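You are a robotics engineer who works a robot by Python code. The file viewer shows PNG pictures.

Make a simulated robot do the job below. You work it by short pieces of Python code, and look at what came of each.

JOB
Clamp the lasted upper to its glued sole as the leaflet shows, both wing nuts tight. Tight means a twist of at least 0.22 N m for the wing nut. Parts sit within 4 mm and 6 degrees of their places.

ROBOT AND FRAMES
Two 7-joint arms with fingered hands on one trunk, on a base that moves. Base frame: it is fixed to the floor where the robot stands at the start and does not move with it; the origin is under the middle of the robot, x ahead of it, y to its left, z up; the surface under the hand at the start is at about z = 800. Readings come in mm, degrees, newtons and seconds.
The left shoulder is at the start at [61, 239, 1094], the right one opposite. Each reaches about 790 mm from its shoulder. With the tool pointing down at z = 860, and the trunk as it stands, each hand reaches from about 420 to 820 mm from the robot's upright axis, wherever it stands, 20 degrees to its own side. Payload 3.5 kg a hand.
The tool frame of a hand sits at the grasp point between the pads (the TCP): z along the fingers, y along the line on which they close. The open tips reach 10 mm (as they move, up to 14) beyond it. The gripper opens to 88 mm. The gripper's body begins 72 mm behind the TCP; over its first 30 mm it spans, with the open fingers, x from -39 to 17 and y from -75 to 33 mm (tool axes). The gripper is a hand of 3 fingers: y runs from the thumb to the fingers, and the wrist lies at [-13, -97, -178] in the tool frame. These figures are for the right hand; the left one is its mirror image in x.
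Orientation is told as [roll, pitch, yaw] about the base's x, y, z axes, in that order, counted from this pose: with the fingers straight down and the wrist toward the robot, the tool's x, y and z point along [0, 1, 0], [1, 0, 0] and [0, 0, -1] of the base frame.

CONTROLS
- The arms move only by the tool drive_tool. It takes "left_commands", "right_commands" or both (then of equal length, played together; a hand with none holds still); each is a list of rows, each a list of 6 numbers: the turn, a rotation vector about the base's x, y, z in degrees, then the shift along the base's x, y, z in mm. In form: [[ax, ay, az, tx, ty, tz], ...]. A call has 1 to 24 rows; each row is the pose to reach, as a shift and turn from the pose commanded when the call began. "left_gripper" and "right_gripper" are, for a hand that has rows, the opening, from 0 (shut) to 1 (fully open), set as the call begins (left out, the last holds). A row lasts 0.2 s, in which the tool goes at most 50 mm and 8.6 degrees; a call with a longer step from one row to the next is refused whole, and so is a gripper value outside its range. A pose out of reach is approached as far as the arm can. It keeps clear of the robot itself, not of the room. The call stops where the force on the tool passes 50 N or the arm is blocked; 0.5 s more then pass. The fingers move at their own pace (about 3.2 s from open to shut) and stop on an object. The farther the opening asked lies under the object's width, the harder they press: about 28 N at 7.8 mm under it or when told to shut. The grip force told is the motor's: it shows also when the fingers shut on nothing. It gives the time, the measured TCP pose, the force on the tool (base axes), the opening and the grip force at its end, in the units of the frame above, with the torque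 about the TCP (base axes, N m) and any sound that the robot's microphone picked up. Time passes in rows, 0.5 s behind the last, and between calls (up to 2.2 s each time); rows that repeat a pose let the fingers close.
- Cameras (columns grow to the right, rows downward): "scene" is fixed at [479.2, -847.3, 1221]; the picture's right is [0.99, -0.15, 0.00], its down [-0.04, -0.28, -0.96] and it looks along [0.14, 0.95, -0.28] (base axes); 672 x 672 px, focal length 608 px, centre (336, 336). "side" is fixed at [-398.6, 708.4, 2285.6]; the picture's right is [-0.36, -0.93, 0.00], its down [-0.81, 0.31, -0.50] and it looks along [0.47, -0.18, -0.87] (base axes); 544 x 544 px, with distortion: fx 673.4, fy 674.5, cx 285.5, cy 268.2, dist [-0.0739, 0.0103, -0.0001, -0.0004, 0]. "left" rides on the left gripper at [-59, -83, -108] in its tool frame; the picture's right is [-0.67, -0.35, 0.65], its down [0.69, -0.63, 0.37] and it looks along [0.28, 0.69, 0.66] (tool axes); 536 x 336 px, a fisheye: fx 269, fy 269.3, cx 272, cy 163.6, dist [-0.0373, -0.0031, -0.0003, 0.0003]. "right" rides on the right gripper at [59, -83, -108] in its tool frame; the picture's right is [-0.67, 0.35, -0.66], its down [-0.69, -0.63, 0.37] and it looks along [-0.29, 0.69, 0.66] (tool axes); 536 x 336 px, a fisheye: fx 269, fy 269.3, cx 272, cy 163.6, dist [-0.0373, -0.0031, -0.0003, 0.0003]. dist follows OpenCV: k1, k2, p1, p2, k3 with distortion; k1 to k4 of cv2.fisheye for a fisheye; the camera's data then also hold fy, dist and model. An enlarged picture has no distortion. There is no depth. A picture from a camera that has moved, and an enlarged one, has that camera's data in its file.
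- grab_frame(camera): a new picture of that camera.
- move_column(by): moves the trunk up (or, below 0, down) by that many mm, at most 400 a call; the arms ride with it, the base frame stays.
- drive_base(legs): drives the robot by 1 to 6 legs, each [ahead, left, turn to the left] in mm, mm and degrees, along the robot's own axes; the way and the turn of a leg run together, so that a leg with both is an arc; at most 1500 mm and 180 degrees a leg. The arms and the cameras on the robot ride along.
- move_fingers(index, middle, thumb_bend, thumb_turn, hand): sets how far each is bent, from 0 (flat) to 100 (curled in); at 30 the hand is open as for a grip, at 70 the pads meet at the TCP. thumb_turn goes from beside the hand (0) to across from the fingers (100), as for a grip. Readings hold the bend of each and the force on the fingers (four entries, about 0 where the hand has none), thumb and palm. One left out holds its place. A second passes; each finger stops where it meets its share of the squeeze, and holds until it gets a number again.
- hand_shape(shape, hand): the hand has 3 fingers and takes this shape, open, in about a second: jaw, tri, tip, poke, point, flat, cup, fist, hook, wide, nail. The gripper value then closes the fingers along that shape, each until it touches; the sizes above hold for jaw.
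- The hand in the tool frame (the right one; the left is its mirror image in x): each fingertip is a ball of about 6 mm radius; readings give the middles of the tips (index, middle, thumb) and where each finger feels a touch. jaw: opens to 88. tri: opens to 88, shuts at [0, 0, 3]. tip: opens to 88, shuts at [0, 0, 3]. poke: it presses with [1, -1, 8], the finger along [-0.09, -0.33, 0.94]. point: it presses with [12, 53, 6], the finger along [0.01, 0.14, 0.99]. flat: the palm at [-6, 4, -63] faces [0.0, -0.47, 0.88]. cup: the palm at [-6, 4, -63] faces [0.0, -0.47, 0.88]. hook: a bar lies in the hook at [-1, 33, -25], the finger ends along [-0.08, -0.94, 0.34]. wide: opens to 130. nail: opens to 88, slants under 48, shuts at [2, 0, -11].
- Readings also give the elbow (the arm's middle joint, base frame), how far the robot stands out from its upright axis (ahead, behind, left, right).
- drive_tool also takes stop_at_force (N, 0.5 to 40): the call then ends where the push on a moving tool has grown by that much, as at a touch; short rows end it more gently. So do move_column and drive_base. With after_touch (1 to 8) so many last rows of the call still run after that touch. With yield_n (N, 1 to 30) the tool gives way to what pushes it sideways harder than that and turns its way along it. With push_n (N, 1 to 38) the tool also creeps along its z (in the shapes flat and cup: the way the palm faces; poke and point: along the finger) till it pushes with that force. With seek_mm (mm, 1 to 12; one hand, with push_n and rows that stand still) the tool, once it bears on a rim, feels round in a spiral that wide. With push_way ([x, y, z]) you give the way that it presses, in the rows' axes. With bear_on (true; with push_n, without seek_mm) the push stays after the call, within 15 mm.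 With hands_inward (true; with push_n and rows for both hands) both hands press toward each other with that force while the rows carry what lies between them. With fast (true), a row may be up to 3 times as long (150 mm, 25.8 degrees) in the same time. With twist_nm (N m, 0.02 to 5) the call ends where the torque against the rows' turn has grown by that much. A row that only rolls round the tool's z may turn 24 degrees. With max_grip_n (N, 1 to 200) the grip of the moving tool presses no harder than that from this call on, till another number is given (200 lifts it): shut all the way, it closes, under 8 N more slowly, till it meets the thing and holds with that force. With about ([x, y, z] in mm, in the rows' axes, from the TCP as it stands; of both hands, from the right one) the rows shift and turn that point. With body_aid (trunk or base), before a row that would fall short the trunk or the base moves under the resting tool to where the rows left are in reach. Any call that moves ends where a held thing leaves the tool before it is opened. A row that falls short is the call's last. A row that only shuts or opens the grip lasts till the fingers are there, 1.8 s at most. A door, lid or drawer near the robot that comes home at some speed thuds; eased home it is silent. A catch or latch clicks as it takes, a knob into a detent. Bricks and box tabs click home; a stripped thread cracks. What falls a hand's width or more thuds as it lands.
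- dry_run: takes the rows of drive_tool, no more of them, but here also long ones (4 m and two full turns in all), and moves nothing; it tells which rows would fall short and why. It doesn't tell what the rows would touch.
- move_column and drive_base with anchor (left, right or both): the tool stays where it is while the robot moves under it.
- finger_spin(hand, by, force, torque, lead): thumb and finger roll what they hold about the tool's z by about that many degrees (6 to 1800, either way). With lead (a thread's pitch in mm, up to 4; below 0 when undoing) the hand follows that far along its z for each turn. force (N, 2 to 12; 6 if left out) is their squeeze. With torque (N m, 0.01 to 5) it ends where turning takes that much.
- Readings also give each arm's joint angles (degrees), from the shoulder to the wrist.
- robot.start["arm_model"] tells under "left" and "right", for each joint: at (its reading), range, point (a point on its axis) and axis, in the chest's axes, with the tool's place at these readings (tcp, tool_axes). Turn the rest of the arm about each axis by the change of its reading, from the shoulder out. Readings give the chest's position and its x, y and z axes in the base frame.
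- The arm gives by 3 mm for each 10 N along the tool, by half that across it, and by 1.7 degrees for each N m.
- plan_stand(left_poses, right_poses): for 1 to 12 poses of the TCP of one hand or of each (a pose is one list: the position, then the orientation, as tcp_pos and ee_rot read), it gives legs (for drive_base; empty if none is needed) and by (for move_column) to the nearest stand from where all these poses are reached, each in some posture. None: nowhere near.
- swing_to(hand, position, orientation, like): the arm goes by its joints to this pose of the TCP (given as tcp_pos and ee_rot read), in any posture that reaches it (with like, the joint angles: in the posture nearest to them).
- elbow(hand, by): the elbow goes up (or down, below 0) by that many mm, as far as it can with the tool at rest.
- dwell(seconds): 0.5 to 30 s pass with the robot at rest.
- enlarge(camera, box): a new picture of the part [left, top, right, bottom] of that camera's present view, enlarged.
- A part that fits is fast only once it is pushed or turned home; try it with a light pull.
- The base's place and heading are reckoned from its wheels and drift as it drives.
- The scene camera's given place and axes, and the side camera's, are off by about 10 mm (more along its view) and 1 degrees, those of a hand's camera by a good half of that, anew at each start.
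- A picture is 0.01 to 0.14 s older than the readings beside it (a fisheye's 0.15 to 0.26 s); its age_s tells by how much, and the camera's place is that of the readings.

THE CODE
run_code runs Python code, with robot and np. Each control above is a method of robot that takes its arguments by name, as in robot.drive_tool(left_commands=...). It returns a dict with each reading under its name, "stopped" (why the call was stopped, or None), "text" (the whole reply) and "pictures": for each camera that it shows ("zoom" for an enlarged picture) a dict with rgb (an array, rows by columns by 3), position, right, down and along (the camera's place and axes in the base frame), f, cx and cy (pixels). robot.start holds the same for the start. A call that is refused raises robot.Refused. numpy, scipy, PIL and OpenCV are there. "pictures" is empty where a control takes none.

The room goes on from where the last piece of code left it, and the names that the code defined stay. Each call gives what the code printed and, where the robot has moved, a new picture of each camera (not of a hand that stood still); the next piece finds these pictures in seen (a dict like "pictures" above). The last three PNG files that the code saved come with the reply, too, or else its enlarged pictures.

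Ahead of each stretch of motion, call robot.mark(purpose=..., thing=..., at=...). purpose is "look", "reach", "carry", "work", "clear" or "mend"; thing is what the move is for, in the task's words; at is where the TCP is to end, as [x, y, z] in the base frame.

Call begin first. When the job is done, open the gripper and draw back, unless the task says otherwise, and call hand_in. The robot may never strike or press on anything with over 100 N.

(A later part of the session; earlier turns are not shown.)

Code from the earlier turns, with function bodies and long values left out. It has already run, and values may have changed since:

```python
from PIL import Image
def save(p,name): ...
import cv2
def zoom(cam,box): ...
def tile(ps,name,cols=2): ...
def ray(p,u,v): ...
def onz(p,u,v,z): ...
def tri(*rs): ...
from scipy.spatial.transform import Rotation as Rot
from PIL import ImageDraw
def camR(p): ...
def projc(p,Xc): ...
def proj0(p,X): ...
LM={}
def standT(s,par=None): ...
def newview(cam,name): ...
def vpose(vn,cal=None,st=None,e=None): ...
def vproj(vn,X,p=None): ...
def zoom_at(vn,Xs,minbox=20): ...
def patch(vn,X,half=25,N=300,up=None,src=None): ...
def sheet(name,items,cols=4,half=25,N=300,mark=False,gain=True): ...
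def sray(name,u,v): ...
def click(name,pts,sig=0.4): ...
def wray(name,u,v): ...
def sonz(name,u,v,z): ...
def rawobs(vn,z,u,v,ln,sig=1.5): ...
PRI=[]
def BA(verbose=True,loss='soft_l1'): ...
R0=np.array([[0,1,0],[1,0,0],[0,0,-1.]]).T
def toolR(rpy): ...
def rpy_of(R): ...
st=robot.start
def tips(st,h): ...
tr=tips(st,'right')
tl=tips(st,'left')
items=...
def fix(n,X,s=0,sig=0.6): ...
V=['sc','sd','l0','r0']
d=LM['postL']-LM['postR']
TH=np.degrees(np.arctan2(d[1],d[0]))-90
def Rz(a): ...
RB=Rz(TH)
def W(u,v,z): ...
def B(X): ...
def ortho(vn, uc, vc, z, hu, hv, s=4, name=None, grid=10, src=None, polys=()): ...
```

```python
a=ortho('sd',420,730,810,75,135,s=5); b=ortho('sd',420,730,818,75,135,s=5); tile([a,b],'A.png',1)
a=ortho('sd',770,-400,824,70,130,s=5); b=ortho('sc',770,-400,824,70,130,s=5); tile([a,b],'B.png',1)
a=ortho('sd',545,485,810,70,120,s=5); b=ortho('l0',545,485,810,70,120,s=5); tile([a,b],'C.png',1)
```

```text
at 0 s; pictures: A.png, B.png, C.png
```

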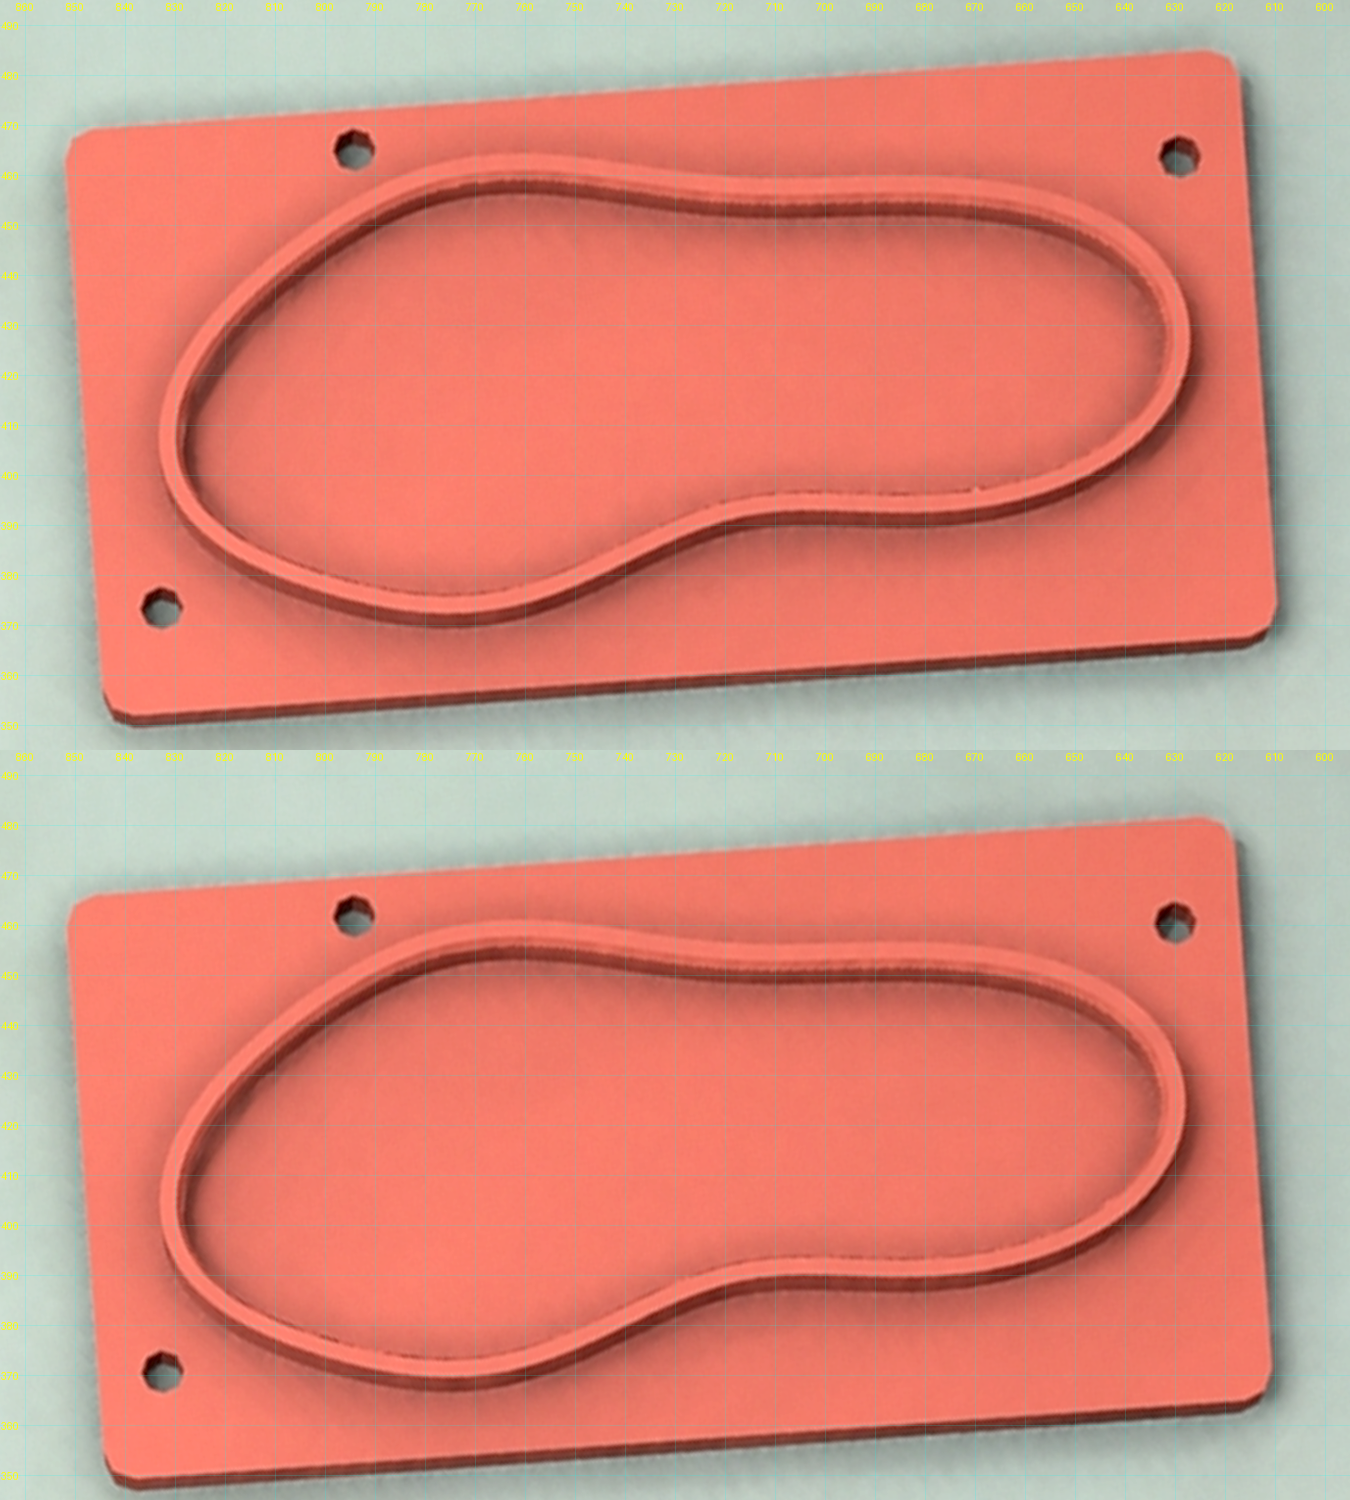

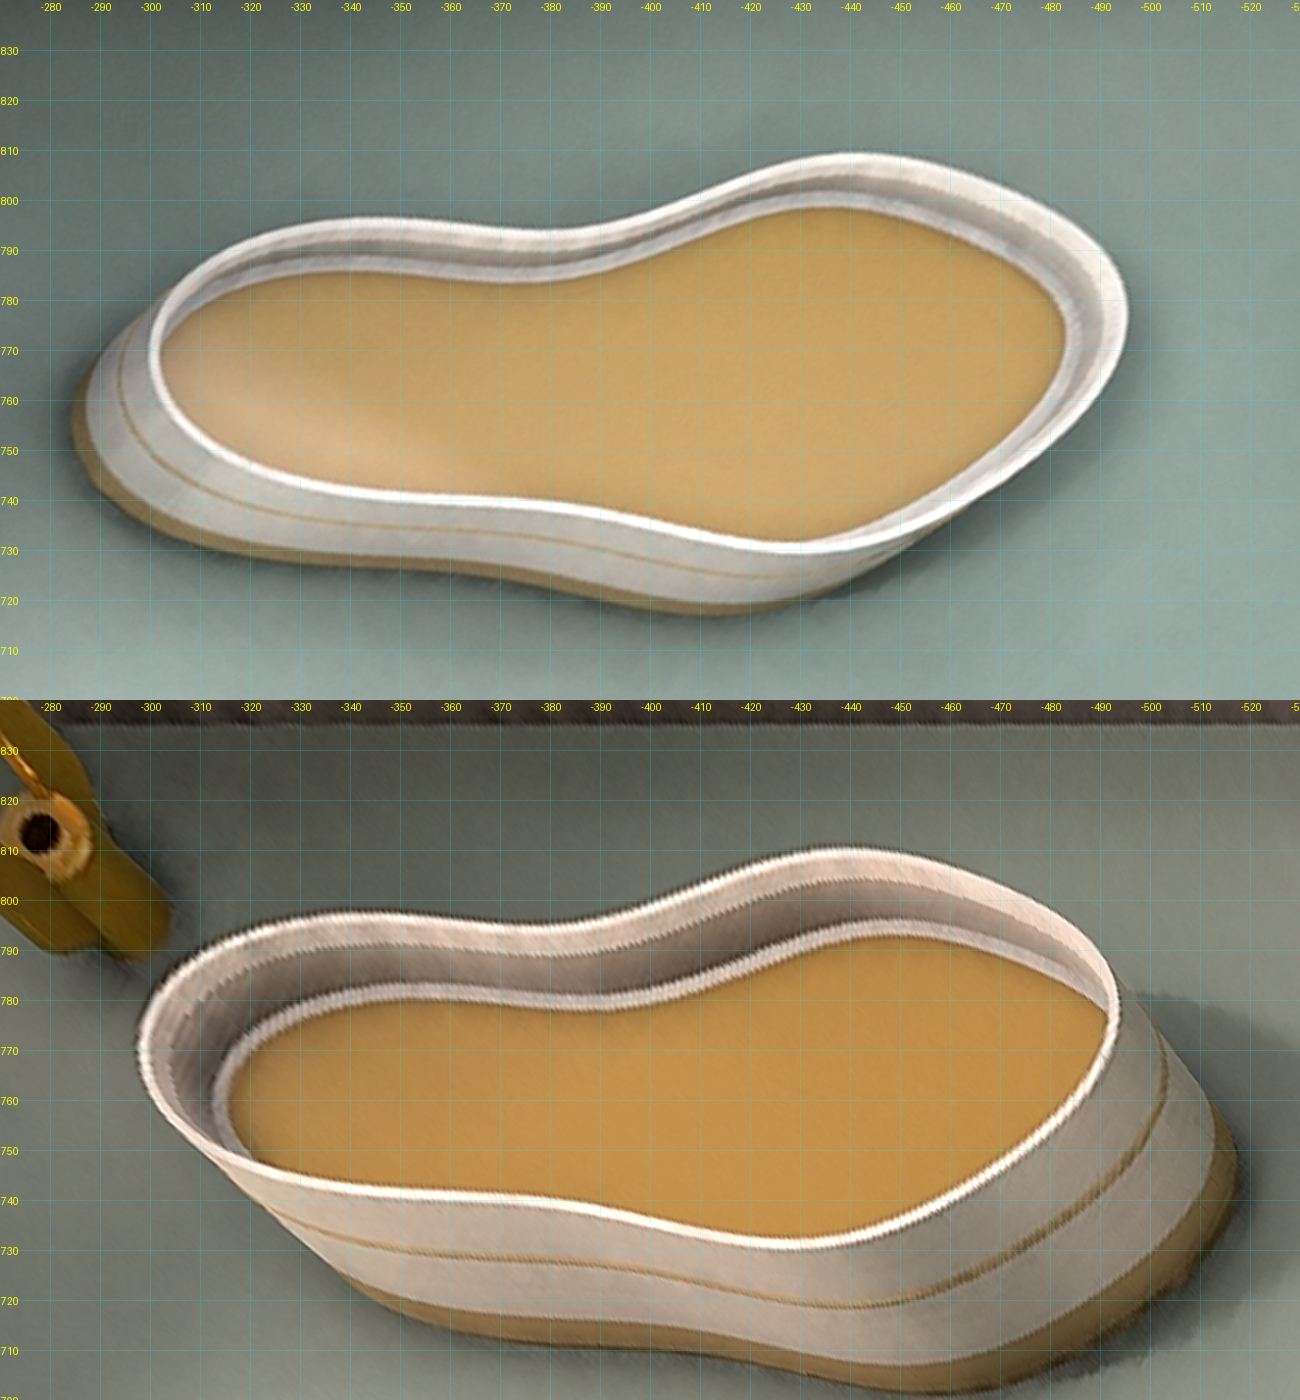

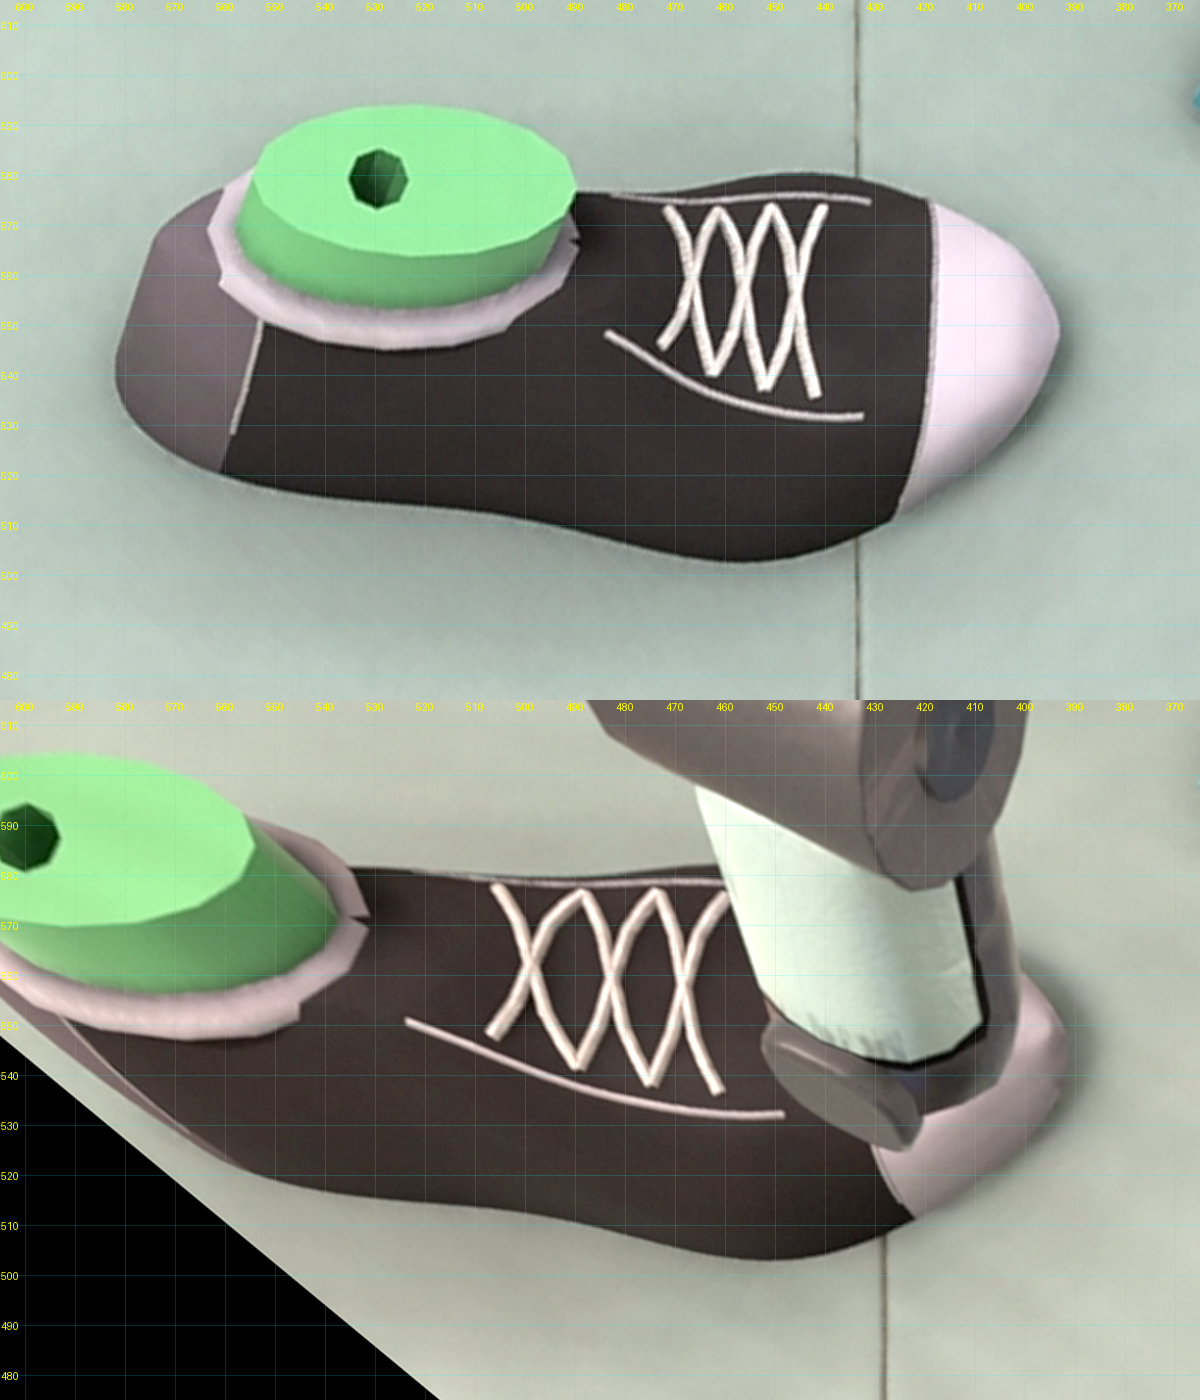

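```python
ST=robot.start
CMD={h:(np.array(ST[h+'_tcp_pos'],float),toolR(ST[h+'_ee_rot'])) for h in('left','right')}
def row(h,p,R,base=None):
    p0,Rc=CMD[h] if base is None else base
    return [float(x) for x in np.r_[Rot.from_matrix(R@Rc.T).as_rotvec(degrees=True),np.array(p)-p0]]
for h in('left','right'):
  for sg in(1,-1):
    p=W(418,68,1030); d=p-CMD[h][0]
    rows=[[0,0,TH+sg*a,*map(float,d)] for a in range(0,211,15)]
    r=robot.dry_run(**{h+'_commands':rows}); print(h,sg,r['text'])
print(r.keys())
for h in('left','right'):
  for y in(4,184):
    r=robot.plan_stand(**{h+'_poses':[[*map(float,W(420,725,820)),0,0,(TH+y+180)%360-180]]}); print(h,y,r['text'])
```

```text
left 1 left hand would fall short: row 3, 4, 5, 6, 7, 8, 9, 10, 11, 12, 13, 14, 15 (row 3: the arm would meet the other arm; short by 1.0 mm and 14.0 degrees; another posture of the arm reaches the last pose; with body_aid the robot looks for a place from which the rows are in reach)
left fingertips at the last pose, as now bent (base frame): [[336.0, 166.0, 1031.0], [346.0, 156.0, 1030.0], [405.0, 238.0, 1031.0]]
left -1 left hand would fall short: row 10, 11, 12, 13, 14, 15 (row 10: joint 1, 5 at its end (1 is at the shoulder); short by 2.0 mm and 16.0 degrees; another posture of the arm reaches the last pose; with body_aid the robot looks for a place from which the rows are in reach)
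left fingertips at the last pose, as now bent (base frame): [[325.0, 214.0, 1031.0], [321.0, 201.0, 1030.0], [421.0, 191.0, 1031.0]]
right 1 right hand would fall short: row 6, 7, 8, 9, 10, 11, 12, 13, 14, 15 (row 6: joint 7 at its end (1 is at the shoulder); short by 0.0 mm and 16.0 degrees; no clear posture reaches the last pose from here; it does with the base 71.0 mm ahead and 71.0 to the left and the trunk moved by 150.0; it does with the tool turned by [30.0, 2.0, 0.0] degrees about the base axes; with body_aid the robot looks for a place from which the rows are in reach)
right fingertips at the last pose, as now bent (base frame): [[344.0, 159.0, 1029.0], [333.0, 168.0, 1028.0], [405.0, 238.0, 1030.0]]
right -1 right hand would fall short: row 3, 4, 5, 6, 7, 8, 9, 10, 11, 12, 13, 14, 15 (row 3: the arm would meet the robot's body; short by 1.0 mm and 15.0 degrees; no clear posture reaches the last pose from here; it does with the base 100.0 mm ahead and 0.0 to the left; it does with the tool turned by [15.0, -3.0, 0.0] degrees about the base axes; with body_aid the robot looks for a place from which the rows are in reach)
right fingertips at the last pose, as now bent (base frame): [[323.0, 204.0, 1029.0], [325.0, 218.0, 1028.0], [421.0, 190.0, 1030.0]]
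dict_keys(['stopped', 'text', 'right hand would fall short', 'right fingertips at the last pose, as now bent (base frame)', 'pictures'])
left 4 legs: [[0.0, 150.0, 0.0]]
by: 0.0
left 184 legs: [[150.0, 150.0, 0.0]]
by: 0.0
right 4 legs: [[-225.0, 600.0, 0.0]]
by: 0.0
right 184 legs: [[-75.0, 750.0, 0.0]]
by: 0.0
at 0 s; pictures: scene, side
```

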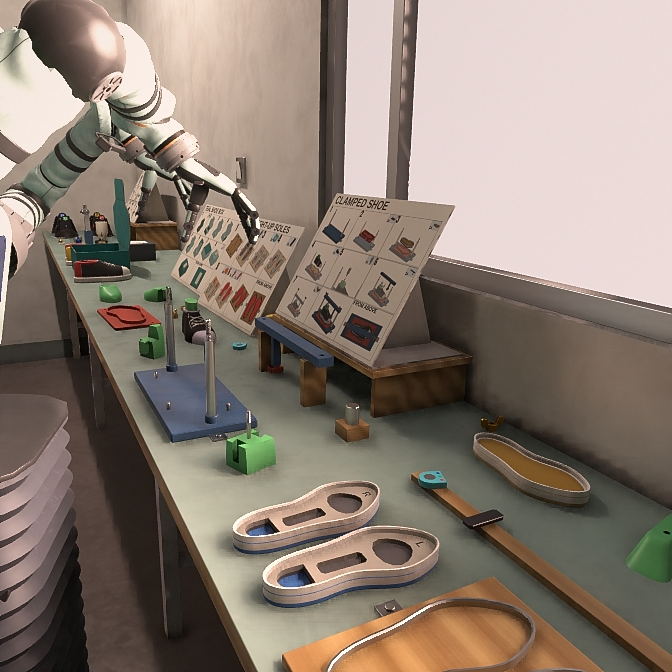

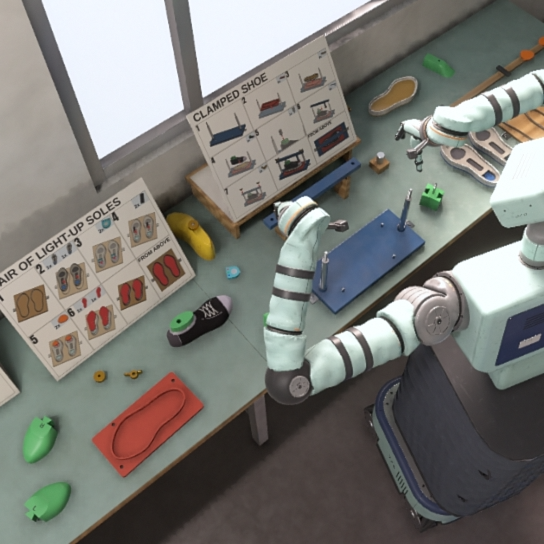

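```python
AM=robot.start['arm_model']
def rodr(a,t):
    K=np.array([[0,-a[2],a[1]],[a[2],0,-a[0]],[-a[1],a[0],0]]); return np.eye(3)+np.sin(t)*K+(1-np.cos(t))*K@K
MOD={}
for h in AM:
    m=AM[h]; ax=np.array(m['axis']); ax/=np.linalg.norm(ax,axis=1)[:,None]
    U,_,Vt=np.linalg.svd(np.array(m['tool_axes']).T)
    MOD[h]=dict(at=np.array(m['at']),rng=np.array(m['range']),pt=np.array(m['point']),ax=ax,tcp=np.array(m['tcp']),R=U@Vt)
def fk(h,q):
    m=MOD[h]; R=np.eye(3); t=np.zeros(3); P=[];A=[]
    for i in range(7):
        p=R@m['pt'][i]+t; a=R@m['ax'][i]; P.append(p);A.append(a)
        Q=rodr(a,np.radians(q[i]-m['at'][i])); R=Q@R; t=Q@(t-p)+p
    return R@m['tcp']+t,R@m['R'],np.array(P),np.array(A)
def chest(st): return np.array(st['chest position'],float),np.array(st['chest axes'],float).T
for h in AM:
    p,R,P,A=fk(h,ST[h+'_joint angles']); c,Rc=chest(ST); print(h,c+Rc@p,ST[h+'_tcp_pos'],rpy_of(Rc@R)); print(c+P@Rc.T); print(A@Rc.T)
    print('j7 in tool',A[6]@R,(P[5]-p)@R)
def ik(h,q,pc,Rc_,iters=60,null=0.0,qref=None):
    q=np.array(q,float); m=MOD[h]
    for k in range(iters):
        p,R,P,A=fk(h,q); e=np.r_[(pc-p)/300,Rot.from_matrix(Rc_@R.T).as_rotvec()]
        if np.linalg.norm(e)<1e-4 and (null==0 or k>8): break
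        J=np.r_[np.cross(A,p-P).T/300,A.T]
        Ji=J.T@np.linalg.inv(J@J.T+1e-4*np.eye(6)); dq=Ji@e
        if null and k<8:
            mid=m['rng'].mean(1); hw=(m['rng'][:,1]-m['rng'][:,0])/2
            g=-((q-mid)/hw)**3
            dq+=null*(np.eye(7)-Ji@J)@g
        n=np.abs(dq).max()
        if n>0.3: dq*=0.3/n
        q=np.clip(q+np.degrees(dq),m['rng'][:,0],m['rng'][:,1])
    return q,np.linalg.norm(e)
def chest_at(u,v,hd,dz=0):
    c0,Rc0=chest(robot.start); Rb=Rz(TH+hd)
    return W(u,v,0)+Rb@np.array([35,0,c0[2]+dz]),Rb@Rc0
rng=np.random.default_rng(0)
def sols(h,p,R,ch,n=40):
    c,Rc=ch; out=[]
    for i in range(n):
        q0=rng.uniform(MOD[h]['rng'][:,0],MOD[h]['rng'][:,1]); q,e=ik(h,q0,(p-c)@Rc,Rc.T@R)
        if e<1e-3: out.append((q,B(c+Rc@fk(h,q)[2][3])))
    return sorted(out,key=lambda s:(np.sign(s[0][5]),s[1][2]))
def TR(y): return toolR([0,0,TH+y])
for y in(4,-86,-176):
    print('yaw',y)
    for q,el in sols('left',W(420,725,820),TR(y),chest_at(0,300,0),30): print(q.round(0),el.round(0))
```

```text
left [ 319.44  417.8  1121.34] [321.9, 419.6, 1117.0] [ 0.02 -0.11 -0.08]
[[  70.63  173.39 1089.2 ]
 [  60.46  239.7  1094.59]
 [  42.58  328.2  1097.44]
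 [  20.85  538.16 1124.52]
 [  89.85  520.82 1188.89]
 [ 222.23  430.51 1298.92]
 [ 255.4   430.48 1255.12]]
[[-0.06 -0.96 -0.29]
 [ 0.7   0.16 -0.69]
 [ 0.2  -0.98 -0.03]
 [ 0.69  0.16 -0.7 ]
 [-0.68  0.46 -0.57]
 [-0.93 -0.37 -0.07]
 [-0.6   0.    0.8 ]]
j7 in tool [ 0.  -0.6 -0.8] [  12.66  -96.87 -177.76]
right [ 434.48   84.4  1109.97] [437.2, 86.2, 1107.3] [-0.01 -0.04  0.08]
[[  70.7  -172.71 1089.23]
 [  89.89 -229.66 1119.74]
 [ 158.12 -233.56 1178.75]
 [ 320.46 -213.89 1314.87]
 [ 340.89 -120.25 1318.66]
 [ 337.45   71.56 1287.73]
 [ 370.59   71.66 1243.82]]
[[ 0.06 -0.96  0.29]
 [ 0.64 -0.19 -0.75]
 [ 0.76 -0.04  0.65]
 [-0.65  0.11  0.75]
 [-0.02  0.99 -0.16]
 [-0.33  0.36 -0.87]
 [ 0.6   0.   -0.8 ]]
j7 in tool [0.  0.6 0.8] [ -12.72  -96.91 -177.83]
yaw 4
[  28.    5.   49.  125.   68. -138.   22.] [180. 572. 806.]
[  36.   -2.   58.  125.   62. -142.   14.] [215. 535. 818.]
[  36.   -2.   58.  125.   62. -142.   14.] [215. 534. 818.]
[  51.   -8.   73.  126.   49. -142.   -4.] [269. 487. 855.]
[   4.   39.   25.  124.   74. -104.   41.] [ 70. 736. 860.]
[  68.  -10.   91.  126.   32. -135.  -27.] [318. 457. 912.]
[  79.  110. -103.  126.   46.  -33.   83.] [ 119.  825. 1178.]
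[-66. 111.  44. 119.  49. -32.  83.] [ 119.  821. 1179.]
[ 122.  110. -147.  124.   43.  -33.   83.] [ 120.  824. 1179.]
[ 48.  -7.  71. 126. 120. 143.  67.] [259. 495. 847.]
[   0.   47.   21.  123. -164.   96.  166.] [ 59. 765. 889.]
[   0.   47.   21.  123. -164.   96.  166.] [ 59. 765. 889.]
[   0.   47.   21.  123. -164.   96.  166.] [ 59. 765. 889.]
[   0.   47.   21.  123. -164.   96.  166.] [ 59. 765. 889.]
[  -2.   52.   19.  123. -160.   91.  172.] [ 54. 780. 909.]
[  -7.   65.   14.  123. -151.   76. -172.] [ 49. 816. 971.]
[  -7.   65.   14.  123. -151.   76. -172.] [ 49. 816. 971.]
[ -14.   89.    6.  122. -142.   53. -146.] [  71.  841. 1082.]
[  84.  110. -108.  126. -152.   33. -114.] [ 119.  825. 1178.]
[ 122.  110. -147.  124. -154.   33. -114.] [ 120.  824. 1179.]
[-30. 137.  -8. 121. 164.  22. -40.] [ 198.  754. 1255.]
yaw -86
[  25.   42.   26.   90.  151. -164.   -6.] [175. 740. 885.]
[  25.   42.   26.   90.  151. -164.   -6.] [175. 740. 885.]
[  24.   44.   25.   90.  148. -158.  -11.] [171. 745. 889.]
[  22.   48.   21.   89.  142. -145.  -21.] [162. 761. 902.]
[  94.   15.  117.   91.   -9. -158. -106.] [ 393.  543. 1054.]
[  21.   51.   18.   89. -147.  139.   48.] [157. 770. 911.]
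[  19.   59.   11.   89. -129.  125.   58.] [146. 792. 940.]
[ 93.  14. 116.  91.  30. 164. -69.] [ 392.  541. 1047.]
[ 74.  98. -93.  91. -51.  69.  57.] [ 180.  820. 1146.]
[110.  28. 139.  90.  43. 116. -34.] [ 391.  579. 1147.]
[-55. 147.   4.  83.   5.  70.  20.] [ 260.  730. 1213.]
yaw -176
[  83.   -2.   93.   84.  -42. -145.  170.] [368. 474. 986.]
[  85.   -2.   95.   84.  -46. -142.  168.] [370. 473. 993.]
[  87.   -2.   98.   84.  -51. -138.  165.] [ 373.  471. 1002.]
[  88.   -2.  100.   84.  -54. -136.  164.] [ 375.  470. 1007.]
[  94.   -0.  109.   84.  -67. -125.  159.] [ 382.  468. 1035.]
[  98.    2.  116.   84.  -76. -118.  157.] [ 387.  470. 1058.]
[  77.   -2.   84.   84.   12.  164. -143.] [357. 484. 960.]
[  77.   -2.   84.   84.   12.  164. -143.] [357. 484. 960.]
[  82.   -2.   92.   84.   21.  147. -128.] [366. 475. 982.]
[  61.   76.  -59.   84. -134.  143.  -30.] [ 248.  792. 1065.]
[  63.   77.  -63.   84. -130.  140.  -28.] [ 250.  792. 1072.]
[  65.   78.  -65.   84. -127.  138.  -27.] [ 251.  791. 1077.]
[106.   7. 129.  84.  21. 105. -90.] [ 394.  482. 1103.]
[  81.   80.  -90.   84. -109.  122.  -20.] [ 264.  783. 1117.]
[  96.   78. -113.   84.  -95.  111.  -18.] [ 279.  768. 1150.]
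[115.  18. 147.  83.   9.  91. -73.] [ 393.  517. 1160.]
[ 115.   68. -147.   83.  -69.   94.  -21.] [ 311.  723. 1198.]
[ 115.   68. -147.   83.  -69.   94.  -21.] [ 311.  723. 1198.]
[ 115.   68. -147.   83.  -69.   94.  -21.] [ 311.  723. 1198.]
at 0 s; pictures: none, as the robot has not moved
```

```python
import time
def brod(a,t):
    K=np.zeros(a.shape[:-1]+(3,3)); K[...,0,1]=-a[...,2];K[...,0,2]=a[...,1];K[...,1,0]=a[...,2];K[...,1,2]=-a[...,0];K[...,2,0]=-a[...,1];K[...,2,1]=a[...,0]
    return np.eye(3)+np.sin(t)[...,None,None]*K+(1-np.cos(t))[...,None,None]*(K@K)
def bfk(h,q):
    m=MOD[h]; n=len(q); R=np.tile(np.eye(3),(n,1,1)); t=np.zeros((n,3)); P=[];A=[]
    for i in range(7):
        p=R@m['pt'][i]+t; a=R@m['ax'][i]; P.append(p);A.append(a)
        Q=brod(a,np.radians(q[:,i]-m['at'][i])); R=Q@R; t=(Q@(t-p)[...,None])[...,0]+p
    return R@m['tcp']+t,R@m['R'],np.stack(P,1),np.stack(A,1)
def margin(h,q):
    r=MOD[h]['rng']; return np.minimum(q-r[:,0],r[:,1]-q)
def bik(h,q,pc,Rc,iters=30,null=0,nn=0):
    m=MOD[h]; q=q.copy()
    for k in range(iters+1):
        p,R,P,A=bfk(h,q); e=np.c_[(pc-p)/300,Rot.from_matrix(Rc@R.transpose(0,2,1)).as_rotvec()]
        if k==iters: break
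        J=np.concatenate([np.cross(A,p[:,None]-P)/300,A],2).transpose(0,2,1)
        Ji=J.transpose(0,2,1)@np.linalg.inv(J@J.transpose(0,2,1)+1e-4*np.eye(6)); dq=(Ji@e[...,None])[...,0]
        if k<nn:
            g=np.exp(-(q-m['rng'][:,0])/15)-np.exp(-(m['rng'][:,1]-q)/15)
            dq+=null*((np.eye(7)-Ji@J)@g[...,None])[...,0]
        dq*=np.minimum(1,0.3/np.abs(dq).max(1).clip(1e-9))[:,None]
        q=np.clip(q+np.degrees(dq),m['rng'][:,0],m['rng'][:,1])
    return q,np.linalg.norm(e,axis=1),P
def search(h,path,stands,ns=16,top=8,q0=None,elbow_min=940):
    ch=[chest_at(*s) for s in stands]; c=np.repeat(np.array([x[0] for x in ch]),ns,0); Rc=np.repeat(np.array([x[1] for x in ch]),ns,0); idx=np.repeat(np.arange(len(stands)),ns)
    q=rng.uniform(MOD[h]['rng'][:,0],MOD[h]['rng'][:,1],(len(c),7))*0.8 if q0 is None else np.array(q0)+rng.normal(0,8,(len(c),7))
    loc=lambda p,R:(((p-c)[:,None]@Rc)[:,0],Rc.transpose(0,2,1)@R)
    q,e,P=bik(h,q,*loc(*path[0]),45,0.3,40); Q=[q]; mm=np.full(len(q),99.); E=[]
    for k,(p,R) in enumerate(path):
        if k: q,e,P=bik(h,q,*loc(p,R),5,0.15,2); Q.append(q)
        el=B(c+(Rc@P[:,3,:,None])[...,0]); E.append(el)
        # keep the elbow off the chest and the bench
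        side=np.maximum(np.abs(P[:,3,1])-230,P[:,3,0]-220)
        ok=(e<3e-3)&(side>0)&((el[:,2]>elbow_min)|(el[:,0]<220))
        mm=np.minimum(mm,margin(h,q).min(1))
        q,c,Rc,idx,mm=q[ok],c[ok],Rc[ok],idx[ok],mm[ok]; Q=[x[ok] for x in Q]; E=[x[ok] for x in E]
        if not len(q): print('none at step',k); return []
    seen_=set(); out=[]
    for i in np.argsort(-mm):
        if idx[i] in seen_: continue
        seen_.add(idx[i]); out.append((stands[idx[i]],mm[i],[x[i] for x in Q],[x[i] for x in E]))
        if len(out)<=top: print(stands[idx[i]],round(mm[i]),Q[0][i].round(),E[0][i].round(),'->',Q[-1][i].round(),E[-1][i].round())
    return out
def lin(*wps,step=40,ang=12):
    # waypoints (u,v,z,yaw)
    out=[np.array(wps[0],float)]
    for w in wps[1:]:
        w=np.array(w,float); a=out[-1]; n=int(max(1,np.ceil(max(np.linalg.norm((w-a)[:3])/step,abs(w[3]-a[3])/ang))))
        out+=[a+(w-a)*k/n for k in range(1,n+1)]
    return [(W(*w[:3]),TR(w[3])) for w in out]
t0=time.time()
stands=[(u,v,hd,dz) for u in(-50,30) for v in(150,220,290) for hd in(-19,0,20) for dz in(0,120)]
for nm,y0,y1 in[('revpick out',184,0),('revpick in',-176,0),('revplace in',4,-180),('revplace out',4,180)]:
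    print(nm); search('left',lin((422,720,820,y0),(422,720,930,y0),(450,400,1020,(y0+y1)/2),(420,68,1020,y1),(420,68,836,y1)),stands)
print(time.time()-t0)
```

```text
revpick out
(-50, 220, 0, 0) 22 [  88.   69. -107.   52. -106.  126.  -46.] [ 260.  665. 1110.] -> [ 117.    6. -103.   85. -138.   82.  -90.] [ 321.  333. 1151.]
(30, 220, 0, 0) 21 [  86.   86. -103.   81. -105.  117.  -30.] [ 269.  716. 1138.] -> [ 121.    4. -102.   97. -141.   90.  -79.] [ 389.  314. 1168.]
(-50, 220, 0, 120) 20 [  71.   50.  -96.   24. -109.  120.  -53.] [ 280.  615. 1123.] -> [ 104.   -3. -112.   71. -144.   74.  -83.] [ 310.  310. 1186.]
(-50, 290, -19, 120) 20 [  64.   85. -105.   69.  -82.   93.  -23.] [ 320.  702. 1205.] -> [ 102.    8. -113.   77. -144.   81.  -76.] [ 360.  303. 1192.]
(30, 150, 20, 0) 17 [  92.   43. -109.   29. -116.  135.  -67.] [ 271.  594. 1077.] -> [ 123.   -3.  -99.   96. -142.   81.  -86.] [ 329.  325. 1164.]
(30, 220, 0, 120) 16 [  60.   73.  -82.   66. -112.  111.  -29.] [ 283.  704. 1161.] -> [ 108.   -7. -114.   85. -148.   82.  -71.] [ 380.  290. 1202.]
(30, 150, 0, 0) 16 [  79.   85.  -98.   65. -112.  123.  -47.] [ 269.  648. 1122.] -> [ 119.   15. -104.  113. -148.   92.  -75.] [ 410.  301. 1176.]
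(-50, 290, 0, 0) 16 [  83.   70.  -90.   66. -115.  130.  -32.] [ 252.  743. 1100.] -> [ 117.   -7. -101.   64. -132.   82.  -99.] [ 289.  342. 1127.]
revpick in
(30, 290, 0, 120) 6 [  51.   69.  -64.   78.  136. -120. -118.] [ 273.  773. 1132.] -> [  95.  -16. -100.   64.   75.  -92.  142.] [ 349.  339. 1138.]
(30, 220, 0, 120) 3 [  44.   68.  -50.   66.  133. -130. -125.] [ 257.  706. 1115.] -> [  89.   -1.  -98.   85.   70. -102.  150.] [ 387.  338. 1125.]
(-50, 290, -19, 120) 1 [  21.   74.  -28.   68.  136. -128. -121.] [ 258.  731. 1116.] -> [  79.   12.  -84.   77.   65. -105.  142.] [ 359.  354. 1093.]
(-50, 290, 0, 120) 0 [  60.   53.  -58.   48.  136. -135. -121.] [ 252.  710. 1103.] -> [ 94. -17. -99.  46.  73. -79. 123.] [ 265.  336. 1132.]
revplace in
(-50, 150, -19, 120) 27 [ -16.   43.   43.   79. -132.   63.  138.] [  73.  590. 1023.] -> [  74.   28.  -72.   61. -110.  110.   28.] [ 388.  298. 1098.]
(30, 150, 0, 120) 26 [ 20.  97. -61.  91. -22.  -0. 123.] [ 151.  687. 1223.] -> [ 87.   3. -90.  53. -94. 102.  29.] [ 395.  292. 1123.]
(30, 150, 0, 0) 22 [  -8.   54.   35.  101. -140.   83.  148.] [ 58. 642. 931.] -> [  93.   12.  -77.   68. -100.  114.   36.] [ 417.  322. 1051.]
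(-50, 220, -19, 0) 18 [ -21.   44.   52.  107. -146.   86.  152.] [ 54. 669. 918.] -> [  90.   24.  -74.   57. -101.  117.   31.] [ 398.  314. 1053.]
(-50, 220, -19, 120) 18 [ -16.   35.   41.   95. -146.   68.  149.] [ 52. 635. 998.] -> [  81.   12.  -75.   37. -108.  112.   20.] [ 363.  279. 1108.]
(30, 150, -19, 120) 17 [ -19.   28.   58.   90. -140.   76.  124.] [100. 547. 990.] -> [  67.   31.  -69.   83. -113.  104.   46.] [ 460.  330. 1074.]
(30, 220, 0, 0) 13 [  -7.   49.   32.  116. -151.   89.  156.] [ 54. 695. 907.] -> [ 99.  -4. -79.  45. -98. 117.  28.] [ 387.  308. 1060.]
(30, 220, -19, 120) 11 [ -24.   23.   49.  105. -145.   71.  140.] [ 66. 601. 990.] -> [  74.   19.  -73.   67. -109.  103.   44.] [ 452.  326. 1085.]
revplace out
(-50, 150, -19, 120) 7 [  37.  103. -107.   80.  -90.  -28. -132.] [ 235.  618. 1249.] -> [  75.   28.  -73.   61. -109.  109.   28.] [ 389.  298. 1100.]
(30, 220, 0, 0) 0 [  75.  118. -105.  118. -132.   17. -130.] [ 113.  742. 1192.] -> [  97.   -5.  -75.   45. -105.  120.   28.] [ 386.  308. 1051.]
1.2819874286651611
at 0 s; pictures: none, as the robot has not moved
```

```python
for h,sg in(('left',1),('right',-1)):
  stands=[(u,68+sg*v,sg*hd,dz) for u in(-50,30,100) for v in(-300,-200,-100,0,100,160) for hd in(-19,0,20) for dz in(0,120,220)]
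  for nm,y0,y1 in[('revpick out',180,0),('revplace in',0,-180),('revplace out',0,180)]:
    print(h,nm); search(h,lin((612,90,897,sg*y0),(600,90,1080,sg*y0),(480,60,1090,sg*(y0+y1)/2),(418,46,1080,sg*y1),(418,46,965,sg*y1)),stands,top=6)
sheet('A',[(v,n,X) for n,X in [('lfTL',W(790,250,1080)),('lfTR',W(790,-130,1080)),('lfBL',W(690,250,890)),('lfBR',W(690,-130,890))] for v in V],half=60)
```

```text
left revpick out
(100, 228, -19, 120) 24 [ 91.  16. -87.  34. -94. 117.  13.] [ 530.  287. 1157.] -> [ 127.    9. -105.  113. -134.   97.  -58.] [ 476.  218. 1325.]
(100, 168, -19, 220) 16 [  84.   17. -105.   32.  -75.  102.    8.] [ 527.  248. 1217.] -> [ 120.    2. -121.  117. -144.   88.  -38.] [ 475.  141. 1371.]
(100, 168, -19, 120) 14 [  97.   30. -106.   56.  -70.  100.   20.] [ 559.  286. 1203.] -> [ 128.   15. -109.  127. -137.   96.  -49.] [ 487.  182. 1342.]
(100, 68, 0, 120) 7 [  96.   10. -101.   32.  -90.  121.   -5.] [ 484.  229. 1170.] -> [ 128.   15. -109.  133. -148.   93.  -55.] [ 462.  209. 1343.]
left revplace in
(30, 228, -19, 220) 17 [ 48.   7. -33.  70.  20. -92.  90.] [ 364.  347. 1077.] -> [  65.    6.  -45.   62.  126. -132.  -53.] [ 408.  300. 1141.]
(100, 168, 0, 220) 17 [ 50.   1. -52.  74.  25. -93.  94.] [ 373.  352. 1079.] -> [  69.   -3.  -61.   67.  129. -126.  -55.] [ 422.  305. 1146.]
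(100, 228, -19, 220) 16 [  41.    8.  -40.   84.   22. -104.  101.] [ 407.  368. 1054.] -> [  59.    6.  -49.   77.  123. -129.  -43.] [ 461.  314. 1113.]
(30, 168, -19, 220) 15 [ 61.  33. -69.  83.  47. -89. 117.] [ 447.  371. 1152.] -> [  68.   24.  -61.   79.  134. -114.  -59.] [ 451.  313. 1166.]
(100, 68, 0, 220) 14 [ 67.  29. -81.  92.  46. -86. 116.] [ 444.  367. 1163.] -> [  73.   20.  -74.   90.  135. -110.  -62.] [ 460.  313. 1177.]
(30, 168, 0, 220) 13 [ 56.  -7. -36.  53.  14. -77.  76.] [ 316.  308. 1105.] -> [  76.   -9.  -53.   44.  128. -133.  -67.] [ 356.  270. 1177.]
left revplace out
(30, -132, 20, 120) 29 [  98.   31. -104.   76. -134.   45. -121.] [ 312.  251. 1213.] -> [102.  27. -94.  79. -94. 117.   8.] [ 323.  227. 1233.]
(30, -232, 20, 220) 27 [  86.   31. -107.   57. -123.   25. -131.] [ 293.  165. 1245.] -> [  89.   33.  -96.   72. -105.  115.   -4.] [ 297.  169. 1271.]
(-50, 68, 0, 220) 26 [  88.   13. -109.   43. -130.   43. -112.] [ 329.  257. 1230.] -> [ 90.   8. -90.  41. -98. 115.   9.] [ 327.  226. 1242.]
(30, -132, 20, 220) 26 [  88.   21. -107.   60. -138.   35. -116.] [ 313.  219. 1243.] -> [  90.   21.  -92.   69. -105.  114.    6.] [ 319.  211. 1255.]
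(-50, -32, 0, 220) 26 [  87.   29. -109.   58. -138.   39. -107.] [ 335.  243. 1248.] -> [  86.   28.  -89.   63. -100.  112.   12.] [ 337.  231. 1250.]
(-50, -32, 0, 120) 26 [ 100.   39. -111.   74. -132.   46. -109.] [ 340.  269. 1230.] -> [ 99.  35. -93.  73. -89. 114.  16.] [ 344.  248. 1228.]
right revpick out
(100, -32, 19, 120) 6 [ 93.  20. -96.  41. -82. 110.  16.] [ 542. -110. 1172.] -> [ 127.   19. -110.  135. -142.   99.  -46.] [ 502.  -68. 1341.]
right revplace in
(100, -92, 19, 220) 18 [  52.    6.  -50.   73.   30. -102.  111.] [ 440. -200. 1086.] -> [  57.   15.  -53.   88.  126. -125.  -43.] [ 478. -225. 1112.]
(30, -92, 19, 220) 15 [ 60.   7. -48.  57.  30. -88. 102.] [ 397. -181. 1120.] -> [  63.   16.  -51.   74.  130. -127.  -53.] [ 428. -215. 1139.]
(100, -32, 0, 220) 15 [ 64.  -2. -66.  62.  36. -89. 105.] [ 409. -185. 1125.] -> [  69.    6.  -66.   78.  132. -121.  -56.] [ 439. -218. 1151.]
(100, -32, 19, 220) 15 [  41.   11.  -43.   87.   25. -105.  104.] [ 416. -192. 1056.] -> [  49.   22.  -48.  100.  130. -133.  -37.] [ 467. -220. 1091.]
(-50, 368, 19, 220) 13 [ 75.  -0. 113.  83. 137.  69.  89.] [ 346.  292. 1163.] -> [ 97.  12. 134.  91.  34.  97. -87.] [ 395.  283. 1276.]
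(30, -32, 19, 220) 13 [ 75.  27. -86.  74.  56. -82. 125.] [ 468. -179. 1196.] -> [  71.   34.  -71.   88.  136. -103.  -66.] [ 472. -220. 1195.]
right revplace out
(-50, 168, 0, 220) 30 [  89.   21. -113.   53. -133.   40. -106.] [ 337.  -69. 1247.] -> [ 87.  34. -92.  68. -97. 109.  11.] [ 335. -130. 1262.]
(30, 368, -20, 120) 30 [  98.   36. -106.   75. -128.   39. -126.] [ 298.  -42. 1220.] -> [ 103.   43. -102.   80.  -97.  120.  -10.] [ 281.  -64. 1256.]
(-50, -32, 19, 220) 29 [  89.   19. -111.   49. -135.   54.  -98.] [ 388. -120. 1240.] -> [ 81.  32. -82.  67. -96. 103.  33.] [ 405. -189. 1237.]
(100, -32, 0, 120) 27 [ 112.    5. -112.   77. -136.   70.  -87.] [ 475. -154. 1241.] -> [ 97.  16. -82.  87. -88.  98.  55.] [ 492. -224. 1191.]
(30, 168, -20, 120) 27 [ 103.   10. -104.   65. -133.   53. -115.] [ 340. -109. 1206.] -> [104.  18. -92.  74. -92. 116.  13.] [ 335. -149. 1227.]
(30, -32, 19, 120) 26 [ 109.   30. -119.   87. -138.   66.  -79.] [ 484. -137. 1264.] -> [ 94.  43. -86.  97. -81.  91.  56.] [ 499. -218. 1217.]
at 0 s; pictures: A.png
```

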